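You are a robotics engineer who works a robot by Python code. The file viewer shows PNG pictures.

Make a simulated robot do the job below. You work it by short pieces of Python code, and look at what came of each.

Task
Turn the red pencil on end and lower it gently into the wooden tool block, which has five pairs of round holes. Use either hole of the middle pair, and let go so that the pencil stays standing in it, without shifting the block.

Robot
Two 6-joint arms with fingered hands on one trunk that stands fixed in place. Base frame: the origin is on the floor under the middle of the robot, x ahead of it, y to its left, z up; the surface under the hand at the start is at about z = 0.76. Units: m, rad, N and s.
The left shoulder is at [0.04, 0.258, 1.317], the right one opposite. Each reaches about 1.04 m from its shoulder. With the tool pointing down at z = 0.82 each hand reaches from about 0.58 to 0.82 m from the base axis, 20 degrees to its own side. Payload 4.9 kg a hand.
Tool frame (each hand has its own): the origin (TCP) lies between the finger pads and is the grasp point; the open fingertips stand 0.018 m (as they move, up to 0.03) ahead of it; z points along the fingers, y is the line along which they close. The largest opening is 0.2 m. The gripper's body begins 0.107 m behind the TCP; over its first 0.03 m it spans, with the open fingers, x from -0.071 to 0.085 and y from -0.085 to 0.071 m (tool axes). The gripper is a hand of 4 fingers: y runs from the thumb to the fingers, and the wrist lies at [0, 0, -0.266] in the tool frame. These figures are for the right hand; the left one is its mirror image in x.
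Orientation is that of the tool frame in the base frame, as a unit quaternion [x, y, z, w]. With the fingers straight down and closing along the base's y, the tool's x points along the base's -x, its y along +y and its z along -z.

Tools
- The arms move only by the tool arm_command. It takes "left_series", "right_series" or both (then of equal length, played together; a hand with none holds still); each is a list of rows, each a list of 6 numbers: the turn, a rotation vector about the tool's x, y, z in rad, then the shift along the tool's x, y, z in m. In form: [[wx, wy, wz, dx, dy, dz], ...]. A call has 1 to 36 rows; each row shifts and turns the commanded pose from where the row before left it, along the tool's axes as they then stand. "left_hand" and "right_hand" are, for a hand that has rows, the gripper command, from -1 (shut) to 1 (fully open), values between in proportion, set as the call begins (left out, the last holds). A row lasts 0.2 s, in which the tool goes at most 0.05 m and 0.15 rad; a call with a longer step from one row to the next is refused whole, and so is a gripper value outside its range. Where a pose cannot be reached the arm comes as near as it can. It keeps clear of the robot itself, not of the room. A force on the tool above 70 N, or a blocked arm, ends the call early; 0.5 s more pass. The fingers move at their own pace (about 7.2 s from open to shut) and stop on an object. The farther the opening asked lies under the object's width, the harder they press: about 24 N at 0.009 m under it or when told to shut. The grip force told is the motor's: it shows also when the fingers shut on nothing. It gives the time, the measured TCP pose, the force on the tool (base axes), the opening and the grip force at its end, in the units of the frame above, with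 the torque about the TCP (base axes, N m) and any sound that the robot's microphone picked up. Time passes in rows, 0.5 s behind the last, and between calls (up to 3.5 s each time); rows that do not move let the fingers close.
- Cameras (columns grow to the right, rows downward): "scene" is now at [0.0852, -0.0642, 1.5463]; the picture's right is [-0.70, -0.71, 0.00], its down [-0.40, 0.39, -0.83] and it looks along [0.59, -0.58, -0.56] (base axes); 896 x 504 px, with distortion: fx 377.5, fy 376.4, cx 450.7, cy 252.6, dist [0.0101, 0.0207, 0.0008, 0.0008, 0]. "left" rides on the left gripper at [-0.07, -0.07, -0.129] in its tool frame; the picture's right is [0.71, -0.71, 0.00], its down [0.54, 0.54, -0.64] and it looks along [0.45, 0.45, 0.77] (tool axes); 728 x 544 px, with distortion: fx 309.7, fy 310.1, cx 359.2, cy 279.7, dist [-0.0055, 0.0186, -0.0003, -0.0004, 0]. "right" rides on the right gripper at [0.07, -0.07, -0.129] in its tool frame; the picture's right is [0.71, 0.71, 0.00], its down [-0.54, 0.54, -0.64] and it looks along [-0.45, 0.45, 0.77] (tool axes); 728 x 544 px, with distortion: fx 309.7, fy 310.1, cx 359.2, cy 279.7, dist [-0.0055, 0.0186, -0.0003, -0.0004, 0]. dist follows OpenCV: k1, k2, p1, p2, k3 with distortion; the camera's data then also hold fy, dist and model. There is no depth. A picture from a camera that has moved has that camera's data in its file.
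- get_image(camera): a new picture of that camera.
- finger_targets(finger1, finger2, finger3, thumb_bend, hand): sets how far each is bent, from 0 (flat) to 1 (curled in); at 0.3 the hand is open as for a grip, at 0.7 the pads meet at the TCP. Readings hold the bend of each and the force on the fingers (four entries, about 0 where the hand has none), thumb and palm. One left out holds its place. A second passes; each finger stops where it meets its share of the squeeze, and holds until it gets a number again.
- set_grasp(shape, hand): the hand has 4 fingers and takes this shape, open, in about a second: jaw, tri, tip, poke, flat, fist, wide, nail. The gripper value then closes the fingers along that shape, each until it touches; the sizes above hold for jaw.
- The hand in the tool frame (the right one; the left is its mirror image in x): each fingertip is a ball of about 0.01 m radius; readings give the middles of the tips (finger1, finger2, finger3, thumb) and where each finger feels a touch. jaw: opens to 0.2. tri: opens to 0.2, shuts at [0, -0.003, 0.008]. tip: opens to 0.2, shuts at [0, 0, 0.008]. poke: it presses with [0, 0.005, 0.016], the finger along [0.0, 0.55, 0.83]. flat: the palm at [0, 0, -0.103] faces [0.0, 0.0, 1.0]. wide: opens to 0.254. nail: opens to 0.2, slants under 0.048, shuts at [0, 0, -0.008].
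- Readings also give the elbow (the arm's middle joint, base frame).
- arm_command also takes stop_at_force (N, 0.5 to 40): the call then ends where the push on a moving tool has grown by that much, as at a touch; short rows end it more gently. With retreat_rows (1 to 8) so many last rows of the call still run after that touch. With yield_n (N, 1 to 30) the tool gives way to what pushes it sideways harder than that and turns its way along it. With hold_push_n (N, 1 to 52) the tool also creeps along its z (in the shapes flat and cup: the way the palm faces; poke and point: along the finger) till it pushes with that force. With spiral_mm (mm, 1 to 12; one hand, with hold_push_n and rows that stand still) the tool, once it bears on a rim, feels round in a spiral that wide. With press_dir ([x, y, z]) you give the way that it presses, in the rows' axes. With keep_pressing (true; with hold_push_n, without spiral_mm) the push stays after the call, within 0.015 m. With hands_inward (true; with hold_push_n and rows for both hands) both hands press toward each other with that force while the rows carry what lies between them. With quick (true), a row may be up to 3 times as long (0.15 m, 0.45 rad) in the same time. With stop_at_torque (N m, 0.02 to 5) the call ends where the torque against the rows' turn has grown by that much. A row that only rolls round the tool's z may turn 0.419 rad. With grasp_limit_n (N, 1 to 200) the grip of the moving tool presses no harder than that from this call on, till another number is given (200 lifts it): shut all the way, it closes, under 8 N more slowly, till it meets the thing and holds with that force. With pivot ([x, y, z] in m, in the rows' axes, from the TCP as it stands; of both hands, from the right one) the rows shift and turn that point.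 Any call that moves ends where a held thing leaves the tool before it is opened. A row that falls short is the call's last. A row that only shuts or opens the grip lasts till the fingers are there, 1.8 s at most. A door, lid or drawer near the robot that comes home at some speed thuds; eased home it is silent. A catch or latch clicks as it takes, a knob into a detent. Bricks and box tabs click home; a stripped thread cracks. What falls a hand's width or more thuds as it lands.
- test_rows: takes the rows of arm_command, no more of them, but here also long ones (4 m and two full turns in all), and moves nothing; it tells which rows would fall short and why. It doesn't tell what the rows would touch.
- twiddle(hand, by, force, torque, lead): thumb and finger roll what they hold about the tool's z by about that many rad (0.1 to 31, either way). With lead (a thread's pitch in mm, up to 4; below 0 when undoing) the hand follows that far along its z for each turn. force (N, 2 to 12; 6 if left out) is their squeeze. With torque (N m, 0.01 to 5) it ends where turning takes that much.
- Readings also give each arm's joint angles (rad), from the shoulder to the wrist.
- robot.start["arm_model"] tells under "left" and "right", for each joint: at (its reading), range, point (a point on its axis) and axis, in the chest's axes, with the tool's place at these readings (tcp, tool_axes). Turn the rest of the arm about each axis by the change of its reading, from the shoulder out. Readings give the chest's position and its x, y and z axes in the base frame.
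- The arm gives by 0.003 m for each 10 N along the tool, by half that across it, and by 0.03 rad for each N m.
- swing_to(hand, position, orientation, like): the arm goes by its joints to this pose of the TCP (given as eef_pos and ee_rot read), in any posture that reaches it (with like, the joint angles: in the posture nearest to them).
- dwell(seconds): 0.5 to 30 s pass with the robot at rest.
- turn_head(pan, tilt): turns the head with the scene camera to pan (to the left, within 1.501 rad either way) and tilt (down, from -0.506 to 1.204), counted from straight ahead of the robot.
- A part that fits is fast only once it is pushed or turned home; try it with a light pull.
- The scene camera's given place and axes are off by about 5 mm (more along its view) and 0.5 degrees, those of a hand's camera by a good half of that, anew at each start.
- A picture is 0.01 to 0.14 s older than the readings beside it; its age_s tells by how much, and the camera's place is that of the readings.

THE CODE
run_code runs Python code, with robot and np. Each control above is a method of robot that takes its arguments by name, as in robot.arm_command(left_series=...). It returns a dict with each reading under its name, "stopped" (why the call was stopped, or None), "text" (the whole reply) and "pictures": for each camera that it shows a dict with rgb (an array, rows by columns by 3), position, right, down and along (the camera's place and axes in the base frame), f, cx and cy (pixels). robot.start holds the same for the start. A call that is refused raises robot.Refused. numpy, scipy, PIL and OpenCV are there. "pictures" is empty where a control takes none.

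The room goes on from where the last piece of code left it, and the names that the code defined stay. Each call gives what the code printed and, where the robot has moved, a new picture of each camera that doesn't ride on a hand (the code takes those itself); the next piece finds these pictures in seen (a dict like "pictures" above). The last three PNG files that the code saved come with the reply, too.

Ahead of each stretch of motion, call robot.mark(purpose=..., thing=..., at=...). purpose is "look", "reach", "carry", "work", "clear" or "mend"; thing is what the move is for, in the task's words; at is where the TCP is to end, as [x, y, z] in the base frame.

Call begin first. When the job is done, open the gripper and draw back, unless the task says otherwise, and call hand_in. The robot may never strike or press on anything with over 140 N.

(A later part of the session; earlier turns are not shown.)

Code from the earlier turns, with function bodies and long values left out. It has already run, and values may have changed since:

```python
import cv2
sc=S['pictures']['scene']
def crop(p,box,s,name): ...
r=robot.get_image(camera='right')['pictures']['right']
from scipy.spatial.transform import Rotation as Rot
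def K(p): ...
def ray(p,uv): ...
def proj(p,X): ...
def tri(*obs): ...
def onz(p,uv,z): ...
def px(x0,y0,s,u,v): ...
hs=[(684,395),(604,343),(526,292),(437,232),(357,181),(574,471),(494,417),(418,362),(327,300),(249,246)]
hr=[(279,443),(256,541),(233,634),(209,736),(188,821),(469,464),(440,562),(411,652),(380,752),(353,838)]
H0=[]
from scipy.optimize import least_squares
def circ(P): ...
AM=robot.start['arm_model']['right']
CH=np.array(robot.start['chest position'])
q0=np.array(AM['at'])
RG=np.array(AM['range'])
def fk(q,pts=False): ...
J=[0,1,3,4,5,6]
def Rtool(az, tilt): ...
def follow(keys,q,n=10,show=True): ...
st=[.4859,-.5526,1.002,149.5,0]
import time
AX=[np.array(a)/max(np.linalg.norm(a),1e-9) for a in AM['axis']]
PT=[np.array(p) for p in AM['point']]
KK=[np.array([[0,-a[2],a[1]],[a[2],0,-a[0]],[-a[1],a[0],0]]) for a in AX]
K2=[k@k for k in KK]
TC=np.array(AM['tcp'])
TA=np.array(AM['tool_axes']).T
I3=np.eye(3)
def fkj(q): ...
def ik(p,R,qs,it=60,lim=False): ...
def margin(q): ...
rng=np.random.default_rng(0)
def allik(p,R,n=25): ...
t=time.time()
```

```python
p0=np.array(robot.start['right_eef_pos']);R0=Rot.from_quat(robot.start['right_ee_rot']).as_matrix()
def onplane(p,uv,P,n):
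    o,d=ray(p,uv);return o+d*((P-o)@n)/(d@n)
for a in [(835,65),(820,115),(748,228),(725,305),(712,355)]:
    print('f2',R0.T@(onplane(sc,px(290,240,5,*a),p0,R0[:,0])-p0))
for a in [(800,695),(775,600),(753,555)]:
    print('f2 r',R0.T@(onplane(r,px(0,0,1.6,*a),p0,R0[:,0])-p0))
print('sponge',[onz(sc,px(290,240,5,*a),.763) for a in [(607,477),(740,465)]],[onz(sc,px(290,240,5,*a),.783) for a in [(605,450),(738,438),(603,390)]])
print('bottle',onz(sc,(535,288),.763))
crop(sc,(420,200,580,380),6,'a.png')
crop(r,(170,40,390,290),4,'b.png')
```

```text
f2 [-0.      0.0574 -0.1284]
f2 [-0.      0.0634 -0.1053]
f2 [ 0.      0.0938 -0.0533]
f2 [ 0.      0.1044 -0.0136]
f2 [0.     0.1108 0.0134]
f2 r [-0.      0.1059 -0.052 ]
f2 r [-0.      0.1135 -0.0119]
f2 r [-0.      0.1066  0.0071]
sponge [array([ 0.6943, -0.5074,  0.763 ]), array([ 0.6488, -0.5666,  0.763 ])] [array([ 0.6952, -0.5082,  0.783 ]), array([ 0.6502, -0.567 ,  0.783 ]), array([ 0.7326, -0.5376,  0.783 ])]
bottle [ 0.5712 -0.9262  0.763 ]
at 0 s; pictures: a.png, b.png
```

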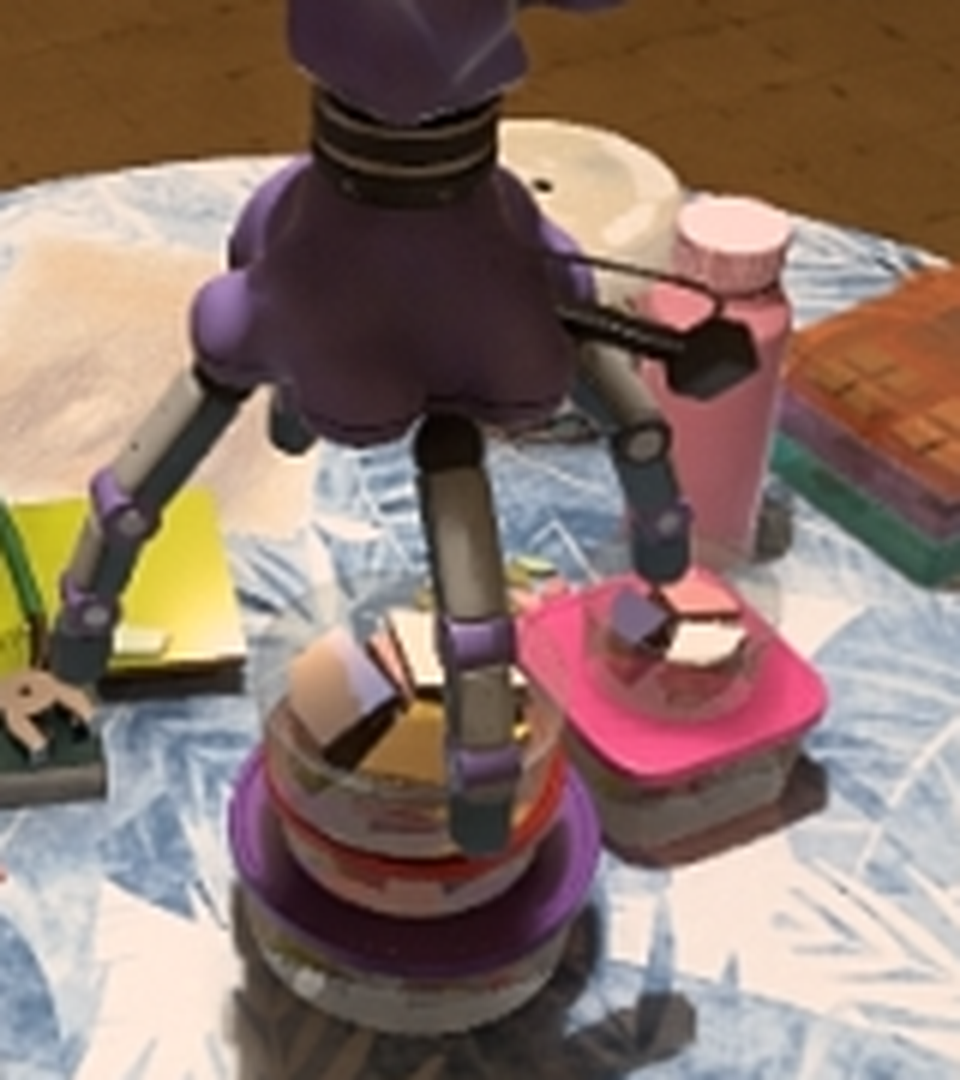

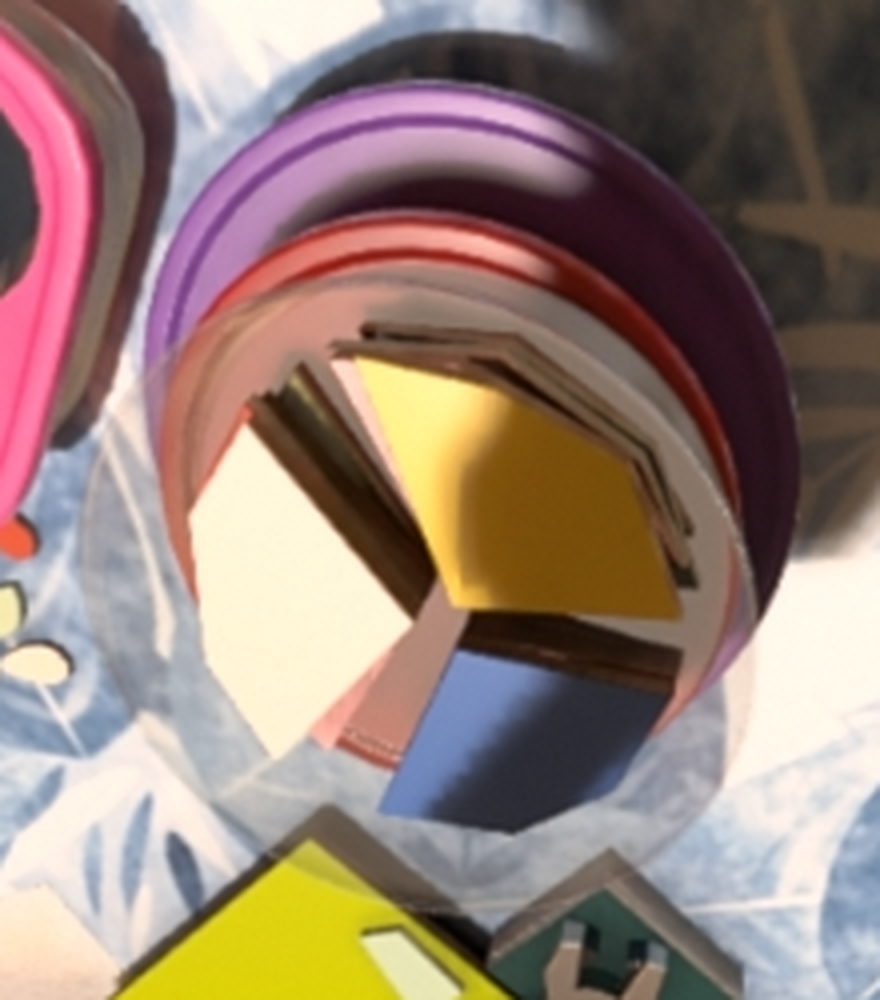

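```python
for z in (.9,.91,.92,.93):
    print('rim',z,circ([onz(r,px(170,40,4,*a),z) for a in [(82,550),(130,385),(330,278),(600,375),(755,640),(700,820),(470,915),(230,830)]]))
def chain(P,rad,n=5):
    P=np.array(P,float);return [(a+(b-a)*s,rad) for a,b in zip(P[:-1],P[1:]) for s in np.linspace(0,1,n)]
def finger(d,kind):
    prof={'open':[(.056,-.122),(.098,-.053),(.108,-.013),(.11,.008)],
          'tuck':[(.056,-.122),(.092,-.05),(.098,-.01),(.098,.012)],
          'wide':[(.056,-.122),(.118,-.068),(.139,-.033),(.146,-.014)],
          'near':[(.056,-.122),(.06,-.043),(.036,-.01),(.03,.012)]}[kind]
    return chain([(d[0]*a,d[1]*a,z) for a,z in prof],.012)
def hand(f3='tuck'):
    Hn={'f1':finger((1,0),'wide'),'f3':finger((-1,0),f3),'f2':finger((0,1),'near'),'th':finger((0,-1),'near'),
    'body':[(np.array([0,0,-.14]),.073),(np.array([0,0,-.2]),.045),(np.array([0,0,-.266]),.075)],'cam':[(np.array([.075,-.075,-.135]),.025)]}
    return Hn
def dcyl(P,c,rad,top):
    a=np.linalg.norm(P[:,:2]-c,axis=1)-rad;b=P[:,2]-top
    return np.hypot(np.maximum(a,0),np.maximum(b,0))+np.minimum(np.maximum(a,b),0)
def dbox(P,c,yaw,hx,hy,top):
    d=(P[:,:2]-c)@np.array([[np.cos(yaw),-np.sin(yaw)],[np.sin(yaw),np.cos(yaw)]])
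    q=np.c_[np.abs(d)-[hx,hy],P[:,2]-top];return np.linalg.norm(np.maximum(q,0),axis=1)+np.minimum(q.max(1),0)
OB={'stack':lambda P:dcyl(P,[.51,-.614],.068,.92),'purple':lambda P:dcyl(P,[.508,-.616],.08,.822),
 'lid':lambda P:dcyl(P,[.602,-.363],.036,.864),'jar':lambda P:dcyl(P,[.602,-.363],.043,.84),
 'block':lambda P:dbox(P,[.825,-.471],.084,.087,.039,.831),'box':lambda P:dbox(P,[.691,-.552],-.66,.025,.038,.79),'table':lambda P:P[:,2]-.763}
def clear(p,R,Hn,k=4):
    o=[]
    for n,S_ in Hn.items():
        P=np.array([s[0] for s in S_])@R.T+p;ra=np.array([s[1] for s in S_])
        for m,f in OB.items(): o.append((round(float((f(P)-ra).min()),3),n,m))
    return sorted(o)[:k]
G=np.array([.5845,-.414,.870])
for a in (35,40,45):
    for f3 in('tuck','open','wide'):
        print(a,f3,clear(G,Rtool(71.6,a),hand(f3)))
for h in (.02,.04,.06,.08,.1): print(h,clear(G+[0,0,h],Rtool(71.6,40),hand()))
for h in (.06,.1):
  qp,e=ik(G+[0,0,h],Rtool(71.6,40),[.24,.73,0,1.4,-2.34,1.84,2.79]);print(qp,e)
  for s in np.linspace(0,1,11):
    q=q0+(qp-q0)*s;p,R,_,P=fkj(q);print(round(s,1),p.round(3),R[:,2].round(2),clear(p,R,hand(),2))
for phi in (5,10,15,20):
    q,e=ik(np.array([.812,-.459,.91]),Rtool(180+phi,-50),[.5,.5,0,1.25,-2.65,1.15,.75])
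    q2,e=ik(np.array([.812,-.459,1.0]),Rtool(180+phi,-50),q)
    print(phi,q.round(2),q2.round(2),clear(np.array([.812,-.459,.91]),Rtool(180+phi,-50),hand()))
```

```text
rim 0.9 (array([ 0.5171, -0.6138,  0.0658]), np.float64(0.0012387701555249403))
rim 0.91 (array([ 0.5116, -0.6123,  0.063 ]), np.float64(0.0011846990017010256))
rim 0.92 (array([ 0.5062, -0.6107,  0.0601]), np.float64(0.0011306278476503479))
rim 0.93 (array([ 0.5007, -0.6091,  0.0572]), np.float64(0.0010765566937131488))
35 tuck [(0.008, 'f2', 'lid'), (0.008, 'th', 'lid'), (0.012, 'f2', 'jar'), (0.012, 'th', 'jar')]
35 open [(0.008, 'f2', 'lid'), (0.008, 'th', 'lid'), (0.012, 'f2', 'jar'), (0.012, 'th', 'jar')]
35 wide [(-0.009, 'f3', 'purple'), (-0.002, 'f3', 'stack'), (0.008, 'f2', 'lid'), (0.008, 'th', 'lid')]
40 tuck [(0.007, 'body', 'stack'), (0.007, 'f2', 'lid'), (0.007, 'th', 'lid'), (0.012, 'f2', 'jar')]
40 open [(0.007, 'body', 'stack'), (0.007, 'f2', 'lid'), (0.007, 'th', 'lid'), (0.012, 'f2', 'jar')]
40 wide [(-0.005, 'f3', 'purple'), (-0.0, 'f3', 'stack'), (0.007, 'body', 'stack'), (0.007, 'f2', 'lid')]
45 tuck [(-0.005, 'body', 'stack'), (0.006, 'f2', 'lid'), (0.007, 'th', 'lid'), (0.008, 'f3', 'stack')]
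45 open [(-0.005, 'body', 'stack'), (0.006, 'f2', 'lid'), (0.007, 'th', 'lid'), (0.008, 'f3', 'stack')]
45 wide [(-0.005, 'body', 'stack'), (-0.004, 'f3', 'purple'), (0.002, 'f3', 'stack'), (0.002, 'f3', 'table')]
0.02 [(0.013, 'f2', 'lid'), (0.014, 'th', 'lid'), (0.018, 'f3', 'stack'), (0.022, 'body', 'stack')]
0.04 [(0.023, 'f3', 'stack'), (0.029, 'f2', 'lid'), (0.03, 'th', 'lid'), (0.039, 'body', 'stack')]
0.06 [(0.027, 'f3', 'stack'), (0.048, 'f2', 'lid'), (0.048, 'th', 'lid'), (0.057, 'body', 'stack')]
0.08 [(0.032, 'f3', 'stack'), (0.067, 'f2', 'lid'), (0.067, 'th', 'lid'), (0.074, 'f3', 'lid')]
0.1 [(0.04, 'f3', 'stack'), (0.08, 'f3', 'lid'), (0.085, 'f3', 'jar'), (0.087, 'f2', 'lid')]
[ 0.2615  0.8092  0.      1.4854 -2.2871  1.9011  2.8571] 2.2804969474067474e-08
0.0 [ 0.487 -0.554  1.002] [ 0.  0. -1.] [(0.058, 'f3', 'stack'), (0.058, 'th', 'stack')]
0.1 [ 0.489 -0.566  1.002] [ 0.04  0.05 -1.  ] [(0.056, 'th', 'stack'), (0.057, 'f3', 'stack')]
0.2 [ 0.492 -0.573  0.997] [ 0.07  0.1  -0.99] [(0.05, 'th', 'stack'), (0.051, 'f3', 'stack')]
0.3 [ 0.496 -0.575  0.99 ] [ 0.11  0.15 -0.98] [(0.039, 'f3', 'stack'), (0.041, 'th', 'stack')]
0.4 [ 0.501 -0.572  0.98 ] [ 0.13  0.21 -0.97] [(0.023, 'f3', 'stack'), (0.03, 'th', 'stack')]
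0.5 [ 0.509 -0.562  0.968] [ 0.16  0.27 -0.95] [(0.004, 'f3', 'stack'), (0.018, 'th', 'stack')]
0.6 [ 0.519 -0.546  0.956] [ 0.18  0.34 -0.92] [(-0.017, 'f3', 'stack'), (0.007, 'th', 'stack')]
0.7 [ 0.532 -0.523  0.945] [ 0.2   0.4  -0.89] [(-0.037, 'f3', 'stack'), (0.018, 'th', 'stack')]
0.8 [ 0.548 -0.493  0.936] [ 0.21  0.47 -0.86] [(-0.035, 'f3', 'stack'), (0.044, 'f3', 'purple')]
0.9 [ 0.565 -0.457  0.931] [ 0.21  0.54 -0.81] [(-0.013, 'f3', 'stack'), (0.034, 'f3', 'purple')]
1.0 [ 0.584 -0.414  0.93 ] [ 0.2   0.61 -0.77] [(0.027, 'f3', 'stack'), (0.048, 'f2', 'lid')]
[ 0.2901  0.8543  0.      1.5302 -2.2639  1.9425  2.8981] 2.892795216164939e-07
0.0 [ 0.487 -0.554  1.002] [ 0.  0. -1.] [(0.058, 'f3', 'stack'), (0.058, 'th', 'stack')]
0.1 [ 0.489 -0.563  1.004] [ 0.03  0.05 -1.  ] [(0.058, 'th', 'stack'), (0.059, 'f3', 'stack')]
0.2 [ 0.491 -0.569  1.002] [ 0.07  0.1  -0.99] [(0.055, 'f3', 'stack'), (0.055, 'th', 'stack')]
0.3 [ 0.495 -0.569  0.998] [ 0.1   0.15 -0.98] [(0.046, 'f3', 'stack'), (0.049, 'th', 'stack')]
0.4 [ 0.501 -0.564  0.991] [ 0.13  0.21 -0.97] [(0.034, 'f3', 'stack'), (0.042, 'th', 'stack')]
0.5 [ 0.509 -0.554  0.984] [ 0.15  0.28 -0.95] [(0.019, 'f3', 'stack'), (0.034, 'th', 'stack')]
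0.6 [ 0.52  -0.538  0.977] [ 0.18  0.34 -0.92] [(0.003, 'f3', 'stack'), (0.029, 'th', 'stack')]
0.7 [ 0.533 -0.515  0.97 ] [ 0.19  0.41 -0.89] [(-0.012, 'f3', 'stack'), (0.038, 'th', 'stack')]
0.8 [ 0.548 -0.487  0.967] [ 0.2   0.48 -0.86] [(-0.02, 'f3', 'stack'), (0.064, 'th', 'stack')]
0.9 [ 0.566 -0.453  0.966] [ 0.21  0.54 -0.81] [(0.003, 'f3', 'stack'), (0.069, 'f3', 'purple')]
1.0 [ 0.584 -0.414  0.97 ] [ 0.2   0.61 -0.77] [(0.04, 'f3', 'stack'), (0.08, 'f3', 'lid')]
5 [ 0.46  0.44  0.    1.3  -2.83  1.08  1.03] [ 0.52  0.49  0.    1.42 -2.9   1.29  1.04] [(0.018, 'f1', 'block'), (0.032, 'f1', 'box'), (0.032, 'f1', 'table'), (0.059, 'f2', 'block')]
10 [ 0.47  0.47  0.    1.26 -2.72  1.1   0.89] [ 0.53  0.52  0.    1.39 -2.8   1.29  0.92] [(0.017, 'f1', 'block'), (0.025, 'f1', 'box'), (0.032, 'f1', 'table'), (0.059, 'f2', 'block')]
15 [ 0.5   0.49  0.    1.21 -2.62  1.12  0.74] [ 0.55  0.54  0.    1.34 -2.7   1.31  0.8 ] [(0.016, 'f1', 'block'), (0.019, 'f1', 'box'), (0.032, 'f1', 'table'), (0.059, 'f2', 'block')]
20 [ 0.53  0.5   0.    1.15 -2.53  1.16  0.59] [ 0.58  0.55  0.    1.28 -2.61  1.34  0.66] [(0.014, 'f1', 'block'), (0.015, 'f1', 'box'), (0.032, 'f1', 'table'), (0.059, 'f2', 'block')]
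at 0 s; pictures: none, as the robot has not moved
```

```python
OB['stack']=lambda P:dcyl(P,[.509,-.613],.064,.917)
for pe,az,tl in (([.585,-.414,1.02],76,30),([.59,-.40,1.0],76,28),([.59,-.40,1.02],74,32)):
  qp,e=ik(np.array(pe),Rtool(az,tl),[.24,.73,0,1.4,-2.34,1.84,2.79]);print(pe,az,tl,qp,e)
  print(min(clear(*fkj(q0+(qp-q0)*s)[:2],hand(),1) for s in np.linspace(0,1,31)),min(clear(*fkj(q0+(qp-q0)*s)[:2],hand('wide'),1) for s in np.linspace(0,1,31)))
from scipy.spatial.transform import Slerp
A_=37
qg,e=ik(G,Rtool(71.6,A_),qp);print(qg,clear(G,Rtool(71.6,A_),hand(),8))
Ra=Rtool(71.6,A_);Rb=Rtool(193,A_-90);sl=Slerp([0,1],Rot.from_matrix([Ra,Rb]));print((Rot.from_matrix(Ra.T@Rb)).as_rotvec())
q=qg
for s in np.linspace(0,1,11):
    p=(G+[0,0,.12])*(1-s)+np.array([.812,-.459,1.01])*s;R=sl(s).as_matrix();q,e=ik(p,R,q)
    tip=p+R@np.array([np.cos(np.radians(A_)),0,np.sin(np.radians(A_))])*.143
    print(round(s,1),q.round(2),round(margin(q),2),tip.round(3),clear(p,R,hand(),1))
```

```text
[0.585, -0.414, 1.02] 76 30 [ 0.4567  0.7846  0.      1.5768 -2.6991  2.3464  2.714 ] 4.931005575953654e-09
[(0.022, 'f3', 'stack')] [(0.026, 'f3', 'stack')]
[0.59, -0.4, 1.0] 76 28 [ 0.454   0.7179  0.      1.5852 -2.8167  2.3751  2.6915] 1.0191923970126455e-08
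[(0.006, 'f3', 'stack')] [(0.011, 'f3', 'stack')]
[0.59, -0.4, 1.02] 74 32 [ 0.4424  0.7757  0.      1.5947 -2.6353  2.2774  2.8068] 6.175428196622233e-09
[(0.019, 'f3', 'stack')] [(0.021, 'f3', 'stack')]
[ 0.2475  0.7243  0.      1.4214 -2.4079  1.8775  2.8   ] [(0.007, 'f2', 'lid'), (0.008, 'th', 'lid'), (0.012, 'f2', 'jar'), (0.012, 'th', 'jar'), (0.019, 'body', 'stack'), (0.023, 'f3', 'stack'), (0.026, 'f3', 'table'), (0.032, 'f3', 'purple')]
[-0.315  -0.8981 -2.2412]
0.0 [ 0.33  0.86  0.    1.57 -2.35  2.02  2.91] 0.09 [ 0.63  -0.278  0.99 ] [(0.055, 'f3', 'stack')]
0.1 [ 0.41  0.78  0.    1.55 -2.58  2.12  2.65] 0.28 [ 0.631 -0.278  0.977] [(0.07, 'f3', 'stack')]
0.2 [ 0.47  0.71  0.    1.54 -2.76  2.16  2.4 ] 0.11 [ 0.634 -0.284  0.962] [(0.099, 'f3', 'stack')]
0.3 [ 0.5   0.66  0.    1.54 -2.88  2.15  2.19] -0.02 [ 0.64  -0.294  0.945] [(0.104, 'th', 'lid')]
0.4 [ 0.52  0.62  0.    1.54 -2.96  2.09  2.  ] -0.1 [ 0.65  -0.31   0.927] [(0.113, 'th', 'lid')]
0.5 [ 0.52  0.6   0.    1.55 -3.    1.99  1.83] -0.14 [ 0.664 -0.331  0.91 ] [(0.118, 'f1', 'lid')]
0.6 [ 0.52  0.58  0.    1.55 -3.    1.86  1.67] -0.13 [ 0.684 -0.354  0.895] [(0.094, 'f1', 'lid')]
0.7 [ 0.51  0.56  0.    1.54 -2.96  1.71  1.5 ] -0.1 [ 0.709 -0.38   0.882] [(0.071, 'f1', 'lid')]
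0.8 [ 0.5   0.56  0.    1.51 -2.9   1.55  1.33] -0.03 [ 0.739 -0.407  0.872] [(0.058, 'f1', 'lid')]
0.9 [ 0.5   0.55  0.    1.46 -2.8   1.39  1.12] 0.06 [ 0.773 -0.434  0.867] [(0.079, 'f1', 'lid')]
1.0 [ 0.52  0.55  0.    1.39 -2.68  1.24  0.87] 0.18 [ 0.812 -0.459  0.867] [(0.062, 'f1', 'block')]
at 0 s; pictures: none, as the robot has not moved
```

```python
pe=np.array([.585,-.414,1.05]);Re=Rtool(76,32)
qp,e=ik(pe,Re,qp);print(qp,e,min(clear(*fkj(q0+(qp-q0)*s)[:2],hand(),1) for s in np.linspace(0,1,31)))
def show(o):
    global last
    last=o
    print('stopped',o['stopped'])
    print('\n'.join(l for l in o['text'].split('\n') if not l.startswith(('left_','chest','head'))))
robot.mark(purpose='reach',thing='red pencil',at=[float(v) for v in G])
show(robot.set_grasp(shape='tip',hand='right'))
show(robot.finger_targets(finger2=0.6,finger3=0.36,thumb_bend=0.6,hand='right'))
```

```text
[ 0.4915  0.8128  0.      1.5775 -2.6505  2.3721  2.725 ] 8.109751431968024e-09 [(0.044, 'f3', 'stack')]
stopped None
time_s: 0.9
right_eef_pos: [0.4858, -0.5526, 1.0021]
right_ee_rot: [0.262, 0.965, 0.0, 0.0]
right_wrist_force: [-0.5, 0.6, -0.1]
right_torque: [0.0, -0.03, 0.02]
right_width: 0.1997
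right_finger_force: 0.1
right_shape: tip
right_bend: [0.0, 0.3, 0.0, 0.3]
right_finger forces: [0.1, 0.0, 0.0, 0.2, 0.0, 0.0]
right_fingertips: [[0.1438, -0.0005, -0.0119], [0.0008, 0.1083, 0.0078], [-0.1439, -0.0003, -0.0123], [-0.0001, -0.1109, 0.0075]]
right_joint angles: [-0.41, 1.995, 0.0, 1.775, -1.593, 1.276, 1.958]
right_elbow: [0.1285, -0.5953, 1.4446]
stopped None
time_s: 2.2
right_eef_pos: [0.4858, -0.5526, 1.0021]
right_ee_rot: [0.262, 0.965, 0.0, 0.0]
right_wrist_force: [-0.5, 0.1, -1.0]
right_mean force: [0.11, 0.2, -0.06]
right_torque: [-0.02, -0.01, -0.02]
right_width: 0.1366
right_finger_force: 0.0
right_shape: fingers
right_bend: [0.0, 0.49, 0.15, 0.6]
right_finger forces: [0.0, 0.0, 0.0, 0.1, 0.0, 0.0]
right_fingertips: [[0.1441, 0.0002, -0.0118], [-0.0002, 0.0589, 0.0141], [-0.13, 0.0, -0.0012], [0.0, -0.0418, 0.0127]]
right_joint angles: [-0.41, 1.995, 0.0, 1.775, -1.593, 1.276, 1.958]
right_elbow: [0.1285, -0.5953, 1.4446]
at 2 s; pictures: scene
```

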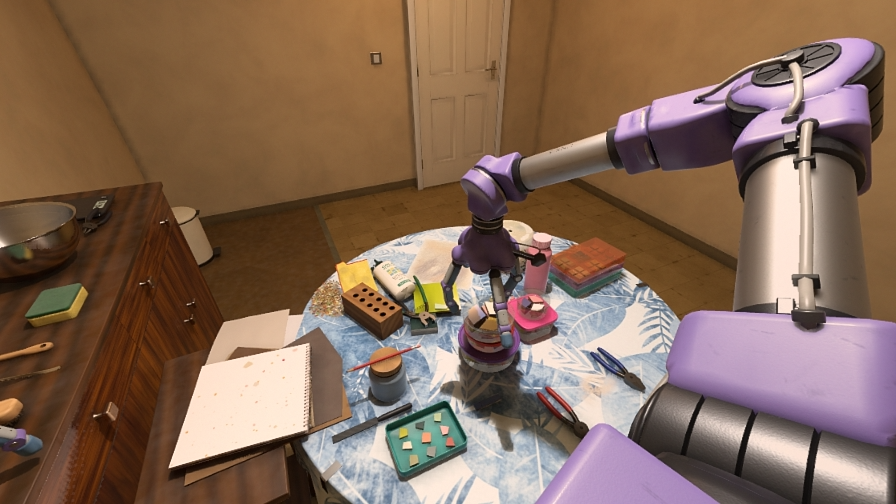

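```python
o=robot.swing_to(hand='right',position=pe.tolist(),orientation=Rot.from_matrix(Re).as_quat().tolist(),like=qp.tolist());show(o)
r1=robot.get_image(camera='right')['pictures']['right'];crop(r1,(0,0,728,544),1.6,'b.png')
```

```text
stopped None
time_s: 6.6
right_eef_pos: [0.5846, -0.4142, 1.0513]
right_ee_rot: [0.758, 0.591, 0.217, -0.171]
right_wrist_force: [1.1, -0.5, 0.5]
right_torque: [-0.05, -0.02, -0.01]
right_width: 0.134
right_finger_force: 0.1
right_shape: fingers
right_bend: [0.0, 0.6, 0.14, 0.6]
right_finger forces: [0.0, 0.0, 0.0, 0.0, 0.0, 0.0]
right_fingertips: [[0.1441, 0.0002, -0.0118], [0.0002, 0.035, 0.0075], [-0.1309, -0.0001, -0.001], [0.0005, -0.034, 0.0082]]
right_joint angles: [-0.654, 2.332, 0.0, 1.576, -0.382, 1.056, 2.655]
right_elbow: [0.224, -0.5277, 1.4984]
at 7 s; pictures: scene, b.png
```

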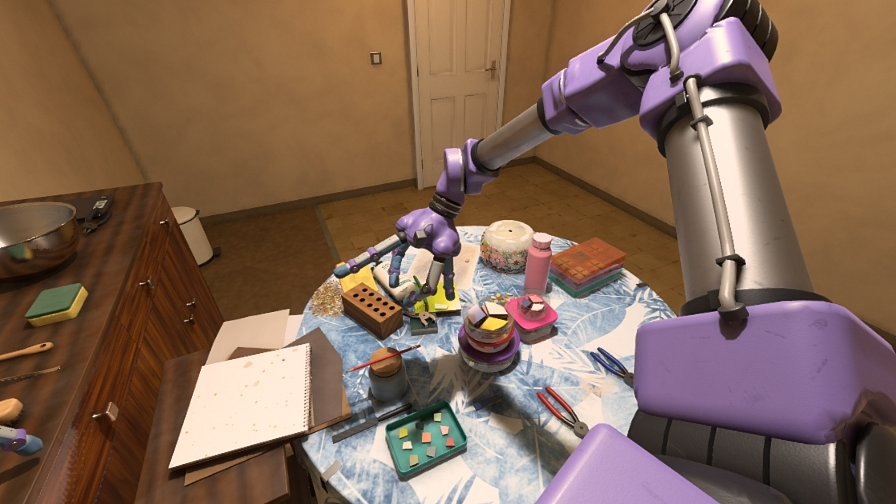

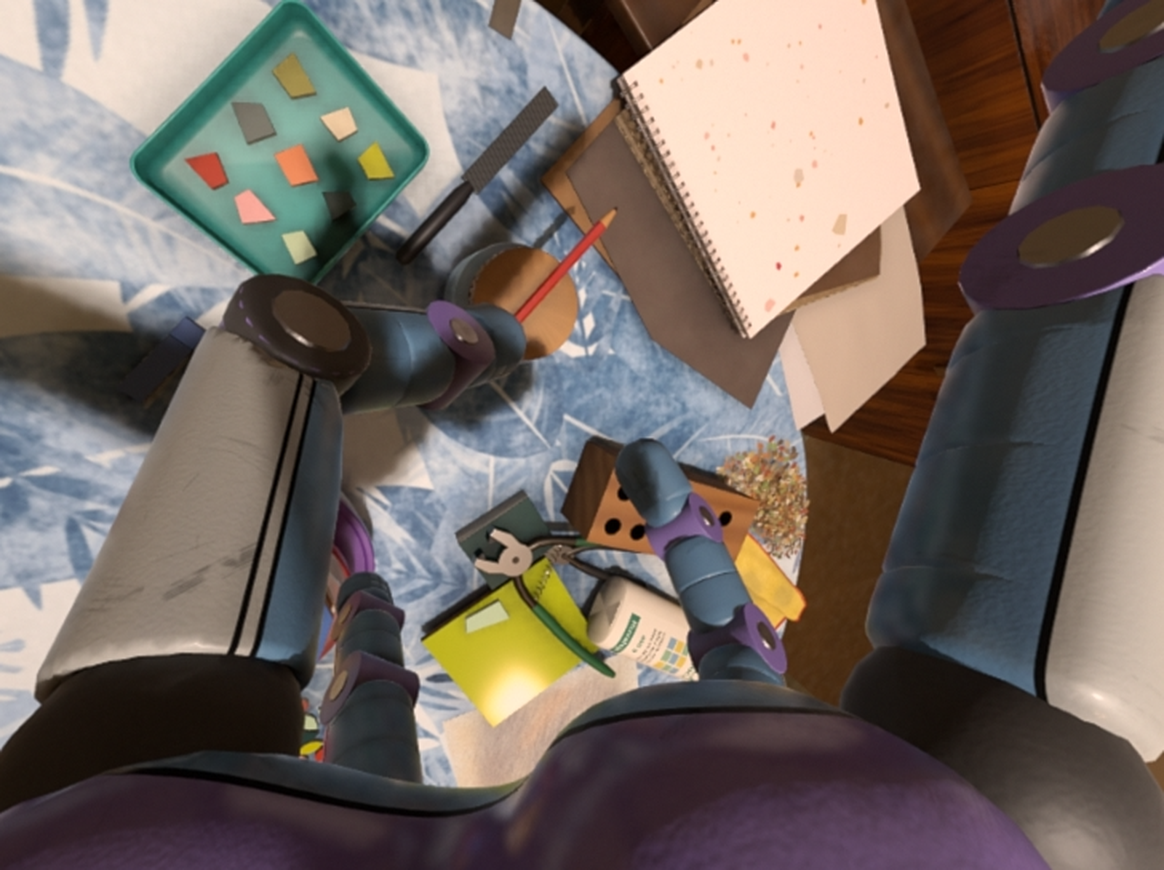

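```python
def cur(): return np.array(last['right_eef_pos']),Rot.from_quat(last['right_ee_rot']).as_matrix()
def rows_from(poses,start=None):
    p,R=start if start is not None else cur();out=[]
    for pn,Rn in poses:
        out.append([*Rot.from_matrix(R.T@Rn).as_rotvec(),*(R.T@(np.array(pn)-p))]);p,R=np.array(pn),Rn
    return [[float(v) for v in r_] for r_ in out]
qc=np.array(last['right_joint angles']);print(fkj(qc)[:2],cur())
for a in (30,33,35,37):
    q,e=ik(G,Rtool(71.6,a),qc);print(a,q,margin(q))
    print(robot.test_rows(right_series=rows_from([(G+[0,0,.08],Rtool(71.6,a)),(G,Rtool(71.6,a))]))['text'])
for phi in (-30,15):
    print(robot.test_rows(right_series=rows_from([([.812,-.459,1.01],Rtool(180+phi,-55))]))['text'])
qa,e=ik(G+[0,0,.15],Rtool(71.6,35),qc)
dl=np.array([np.cos(np.radians(35)),0,np.sin(np.radians(35))])
for phi in (-45,-30,-15,0,15,25):
  pb=np.array([.812,-.459,1.03])
  for qb in allik(pb,Rtool(180+phi,-55)):
    pa=fkj(qa)[0];dev=0;zm=9;tz=9
    for s in np.linspace(0,1,31):
        p,R=fkj(qa+(qb-qa)*s)[:2];t_=np.clip((p-pa)@(pb-pa)/np.sum((pb-pa)**2),0,1);dev=max(dev,np.linalg.norm(p-pa-t_*(pb-pa)));zm=min(zm,p[2]);tz=min(tz,(p+R@dl*.143)[2])
    print(phi,qb.round(2),'margin %.2f dev %.3f zmin %.3f tipz %.3f'%(margin(qb),dev,zm,tz))
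crop(seen['scene'],(320,170,530,400),5,'a.png')
```

```text
(array([ 0.5848, -0.4134,  1.0502]), array([[ 0.2056,  0.9706,  0.125 ],
       [ 0.8227, -0.2406,  0.515 ],
       [ 0.5299, -0.003 , -0.848 ]])) (array([ 0.5846, -0.4142,  1.0513]), array([[ 0.2074,  0.97  ,  0.1268],
       [ 0.8216, -0.2431,  0.5156],
       [ 0.531 , -0.0027, -0.8474]]))
30 [-1.0862  2.4542  0.      1.4728  0.1276  0.7738  2.3793] 0.0657089352675495
every row is in reach
right fingertips at the last pose, as now bent (base frame): [[0.623, -0.301, 0.95], [0.62, -0.421, 0.862], [0.55, -0.522, 0.804], [0.553, -0.399, 0.862]]
33 [-1.1045  2.4365  0.      1.4522  0.179   0.8214  2.2965] 0.047385994843830215
every row is in reach
right fingertips at the last pose, as now bent (base frame): [[0.621, -0.305, 0.956], [0.62, -0.421, 0.862], [0.551, -0.519, 0.798], [0.553, -0.399, 0.862]]
35 [-1.1184  2.4264  0.      1.4373  0.2109  0.8561  2.2434] 0.03348044730403177
every row is in reach
right fingertips at the last pose, as now bent (base frame): [[0.62, -0.308, 0.96], [0.62, -0.421, 0.862], [0.552, -0.517, 0.795], [0.554, -0.399, 0.862]]
37 [-1.1337  2.4176  0.      1.4214  0.241   0.8931  2.192 ] 0.018196775395413978
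every row is in reach
right fingertips at the last pose, as now bent (base frame): [[0.619, -0.311, 0.964], [0.62, -0.421, 0.862], [0.552, -0.514, 0.791], [0.554, -0.399, 0.862]]
right hand would fall short: row 1 (row 1: joint 2 at its end (1 is at the shoulder); short by 0.181 m and 1.466 rad; another posture of the arm reaches the last pose)
right fingertips at the last pose, as now bent (base frame): [[0.733, -0.413, 0.897], [0.836, -0.432, 1.005], [0.877, -0.496, 1.117], [0.801, -0.492, 1.005]]
right hand would fall short: row 1 (row 1: joint 2 at its end (1 is at the shoulder); short by 0.051 m and 0.506 rad; another posture of the arm reaches the last pose)
right fingertips at the last pose, as now bent (base frame): [[0.724, -0.483, 0.898], [0.81, -0.423, 1.005], [0.884, -0.439, 1.117], [0.828, -0.491, 1.005]]
-45 [0.63 0.1  0.   1.39 2.15 1.53 1.83] margin 0.50 dev 0.448 zmin 1.020 tipz 0.887
-45 [ 0.63  0.1   0.    1.39 -0.09 -1.53 -0.42] margin 0.50 dev 0.320 zmin 1.011 tipz 0.874
-30 [ 0.55  0.22  0.    1.51  0.18 -1.43 -0.68] margin 0.62 dev 0.283 zmin 1.020 tipz 0.880
-30 [0.55 0.22 0.   1.51 2.5  1.43 1.64] margin 0.36 dev 0.447 zmin 1.020 tipz 0.885
-15 [0.5  0.36 0.   1.56 2.9  1.32 1.45] margin -0.03 dev 0.458 zmin 1.020 tipz 0.881
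-15 [ 0.5   0.36  0.    1.56  0.5  -1.32 -0.95] margin 0.76 dev 0.271 zmin 1.020 tipz 0.883
0 [ 0.48  0.49  0.    1.52  0.85 -1.23 -1.26] margin 0.89 dev 0.286 zmin 1.020 tipz 0.883
0 [ 0.48  0.49  0.    1.52 -2.98  1.23  1.2 ] margin -0.11 dev 0.164 zmin 0.963 tipz 0.837
0 [-0.96  2.65  0.    1.52  2.48  0.35 -1.58] margin -0.08 dev 0.088 zmin 1.020 tipz 0.887
0 [-0.96  2.65  0.    1.52 -0.48 -0.35  1.74] margin -0.08 dev 0.069 zmin 0.984 tipz 0.874
15 [-0.99  2.57  0.    1.4  -1.41 -0.44  2.46] margin -0.00 dev 0.126 zmin 0.978 tipz 0.879
15 [ 0.52  0.58  0.    1.4  -2.61  1.23  0.84] margin 0.25 dev 0.166 zmin 0.993 tipz 0.861
15 [ 0.52  0.58  0.    1.4   1.21 -1.23 -1.62] margin 0.98 dev 0.330 zmin 1.020 tipz 0.879
15 [-0.99  2.57  0.    1.4   1.51  0.44 -0.9 ] margin -0.00 dev 0.041 zmin 1.020 tipz 0.887
25 [ 0.59  0.6   0.    1.27  1.44 -1.31 -1.85] margin 1.00 dev 0.377 zmin 1.013 tipz 0.872
25 [ 0.59  0.6   0.    1.27 -2.44  1.31  0.55] margin 0.43 dev 0.182 zmin 1.007 tipz 0.871
25 [-1.05  2.54  0.    1.27  1.1   0.62 -0.7 ] margin 0.02 dev 0.017 zmin 1.020 tipz 0.887
25 [-1.05  2.54  0.    1.27 -1.73 -0.62  2.76] margin 0.02 dev 0.153 zmin 0.979 tipz 0.887
at 7 s; pictures: scene, a.png
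```

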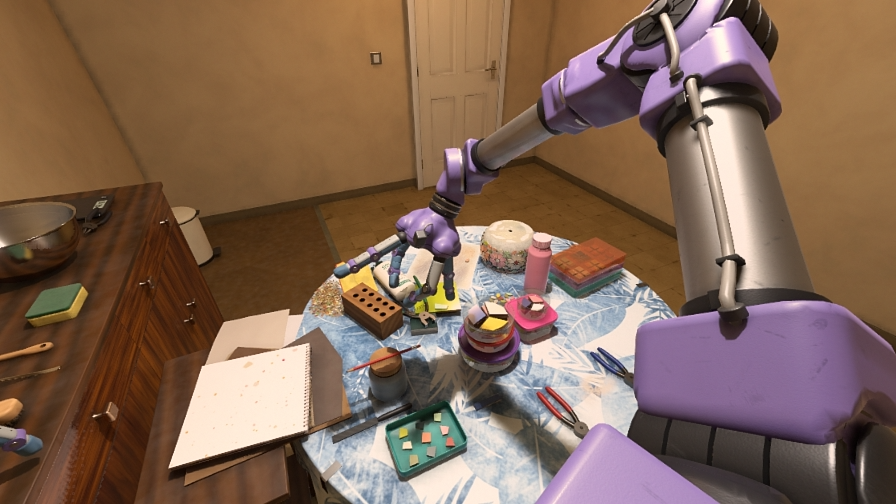

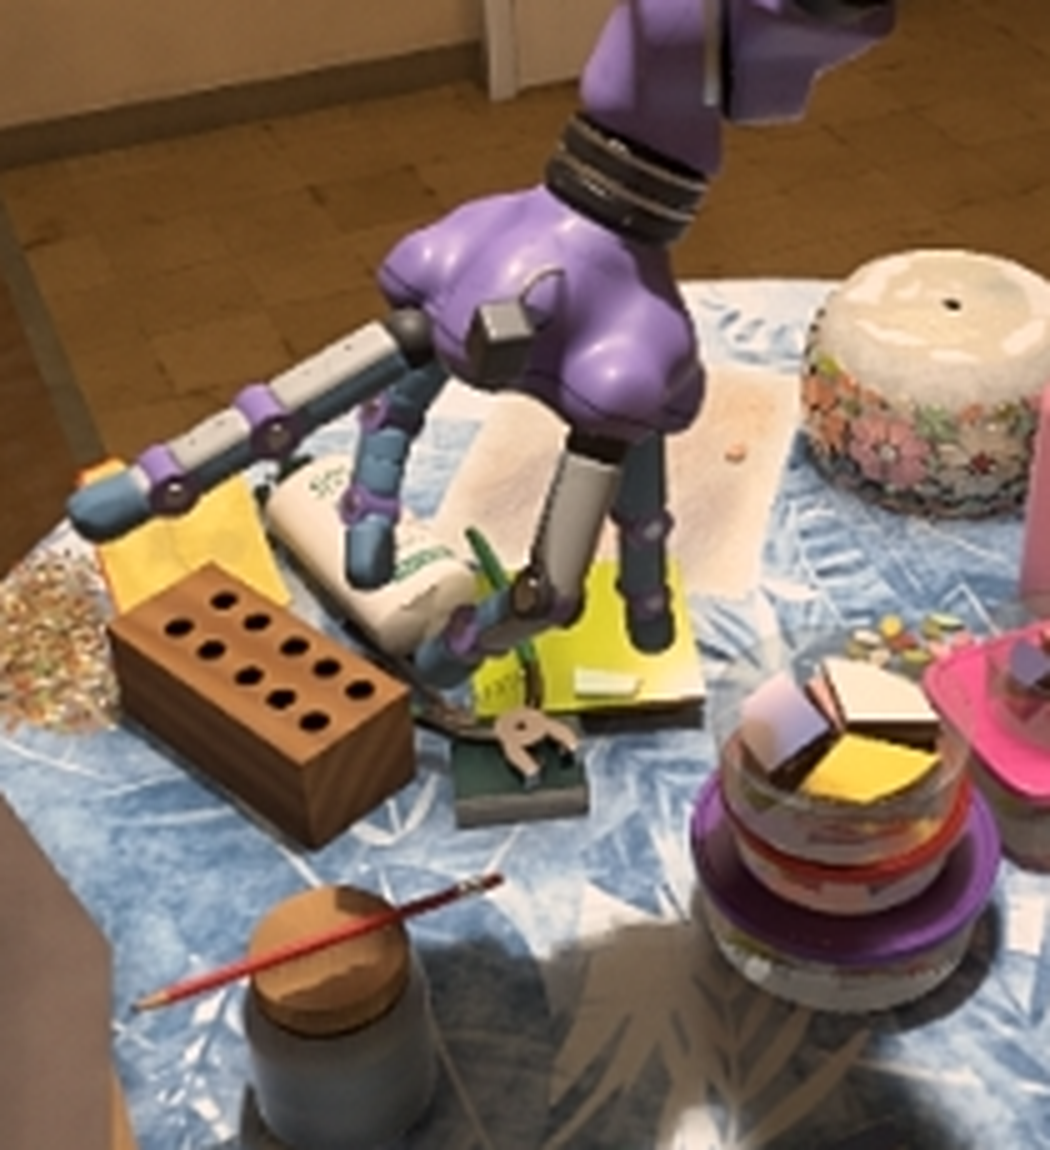

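```python
show(robot.finger_targets(finger2=0.63,finger3=0.36,thumb_bend=0.63,hand='right'))
def path(p1,R1,n,start=None,ease=True):
    p,R=start if start is not None else cur();sl=Slerp([0,1],Rot.from_matrix([R,R1]));out=[]
    for s in np.linspace(0,1,n+1)[1:]:
        if ease:s=s*s*(3-2*s)
        out.append((p+(np.array(p1)-p)*s,sl(s).as_matrix()))
    return out
Rg=Rtool(71.6,35)
show(robot.arm_command(right_series=rows_from(path(G+[0.002,0.006,.07],Rg,8))))
r2=robot.get_image(camera='right')['pictures']['right'];crop(r2,(0,0,728,544),1.6,'b.png')
s2=robot.get_image(camera='scene')['pictures']['scene'];crop(s2,(320,200,530,400),5,'a.png')
```

```text
stopped None
time_s: 7.8
right_eef_pos: [0.5846, -0.4143, 1.0511]
right_ee_rot: [0.757, 0.592, 0.217, -0.171]
right_wrist_force: [-0.3, 0.1, 0.2]
right_mean force: [-0.06, 0.03, -0.14]
right_torque: [0.0, -0.04, 0.0]
right_width: 0.1326
right_finger_force: 0.1
right_shape: fingers
right_bend: [0.0, 0.63, 0.18, 0.63]
right_finger forces: [0.0, 0.0, 0.0, 0.0, 0.0, 0.0]
right_fingertips: [[0.1441, 0.0002, -0.0118], [-0.0007, 0.0273, 0.0084], [-0.1269, 0.0002, 0.0016], [-0.0001, -0.0268, 0.009]]
right_joint angles: [-0.654, 2.33, 0.0, 1.576, -0.382, 1.056, 2.653]
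right_elbow: [0.2231, -0.5256, 1.5023]
stopped None
time_s: 10.0
right_eef_pos: [0.588, -0.4069, 0.9394]
right_ee_rot: [0.773, 0.559, 0.242, -0.175]
right_wrist_force: [0.5, -0.3, 0.9]
right_torque: [-0.01, -0.03, -0.01]
right_width: 0.1327
right_finger_force: 0.0
right_shape: fingers
right_bend: [0.0, 0.63, 0.36, 0.63]
right_finger forces: [0.1, 0.1, 0.1, 0.0, 0.0, 0.0]
right_fingertips: [[0.1441, 0.0002, -0.0118], [-0.0007, 0.0273, 0.0084], [-0.0943, -0.0004, 0.008], [-0.0001, -0.0268, 0.009]]
right_joint angles: [-0.922, 2.37, 0.0, 1.532, -0.017, 0.86, 2.452]
right_elbow: [0.2725, -0.5199, 1.453]
right joints allow a turn about the tool's z of: [0.524, -5.411]
at 10 s; pictures: scene, b.png, a.png
```

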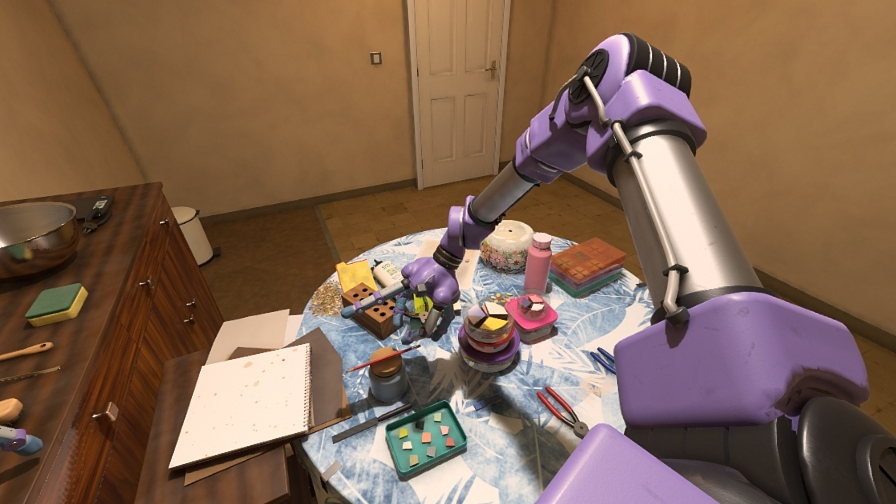

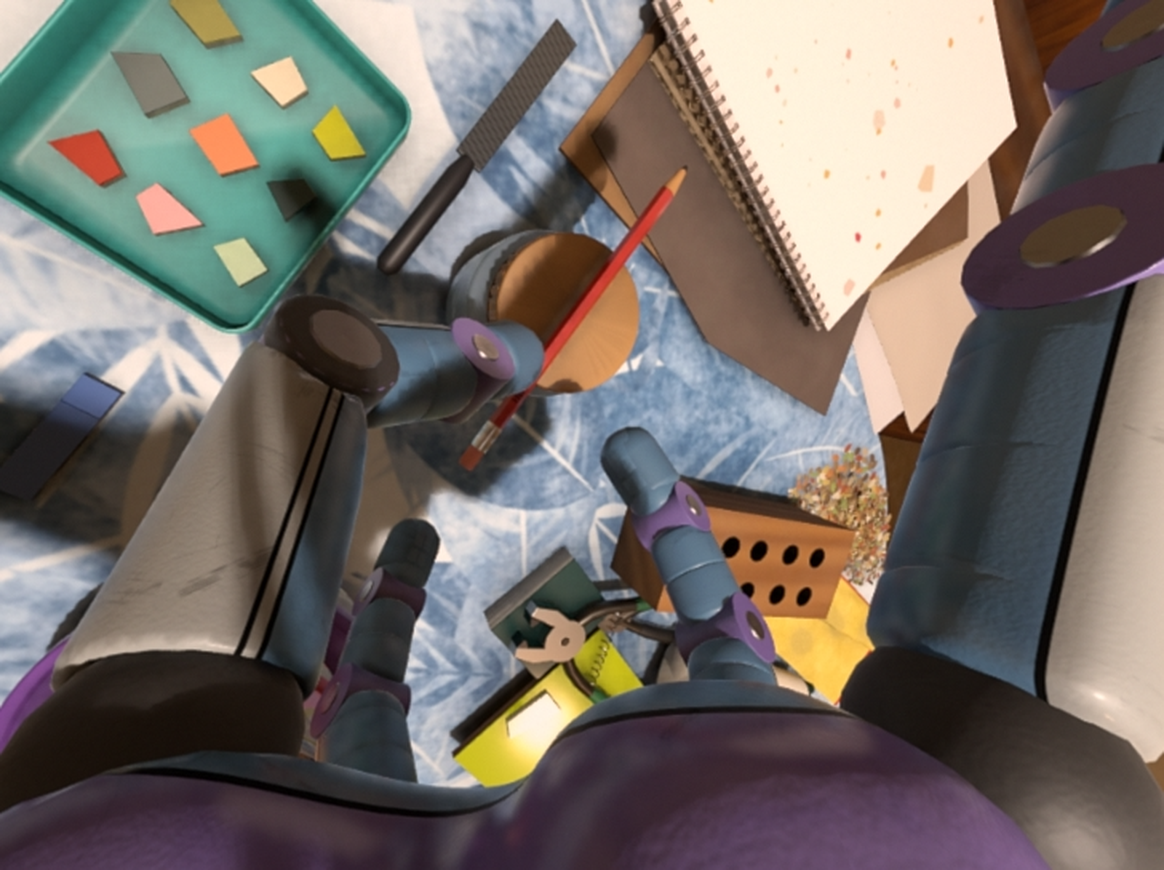

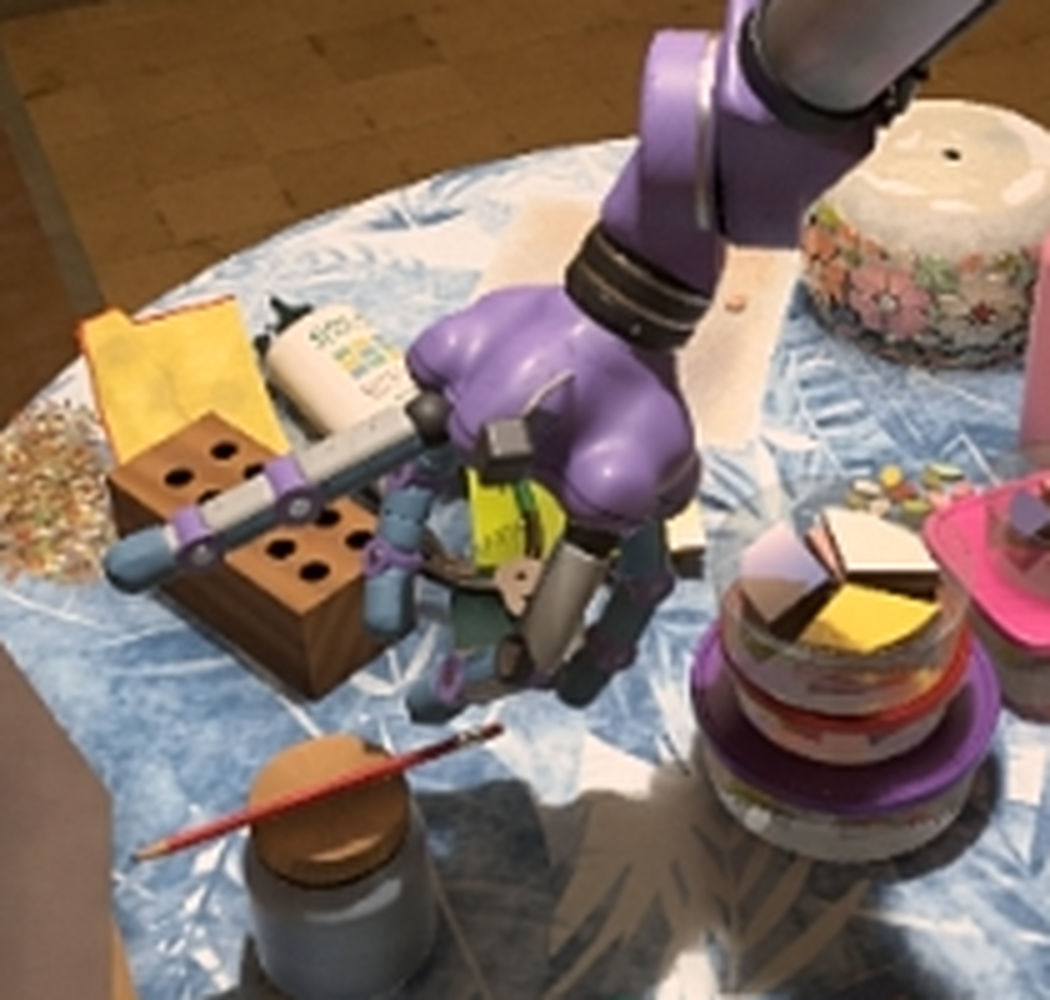

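```python
crop(r2,(275,190,435,330),7,'a.png')
crop(r2,(350,90,450,200),9,'b.png')
crop(r1,(300,115,400,230),9,'c.png')
p2,R2=cur()
tips=np.array(last['right_fingertips'])
print((proj(r2,tips@R2.T+p2)+.5-[275,190])*7)
print({k:v for k,v in r2.items() if k!='rgb'})
```

```text
[[ 3417.0654 -1508.6307]
 [  843.1894   646.3729]
 [  -77.1694  1014.8374]
 [  356.1165   231.7293]]
{'position': array([ 0.5156, -0.4018,  1.0835]), 'right': array([0.8535, 0.3299, 0.4032]), 'down': array([ 0.2586, -0.9402,  0.2219]), 'along': array([ 0.4523, -0.0851, -0.8878]), 'f': 309.7, 'cx': 359.2, 'cy': 279.7, 'fy': 310.1, 'dist': array([-0.0055,  0.0186, -0.0003, -0.0004,  0.    ]), 'model': 'radial', 'age_s': 0.091}
at 10 s; pictures: a.png, b.png, c.png
```

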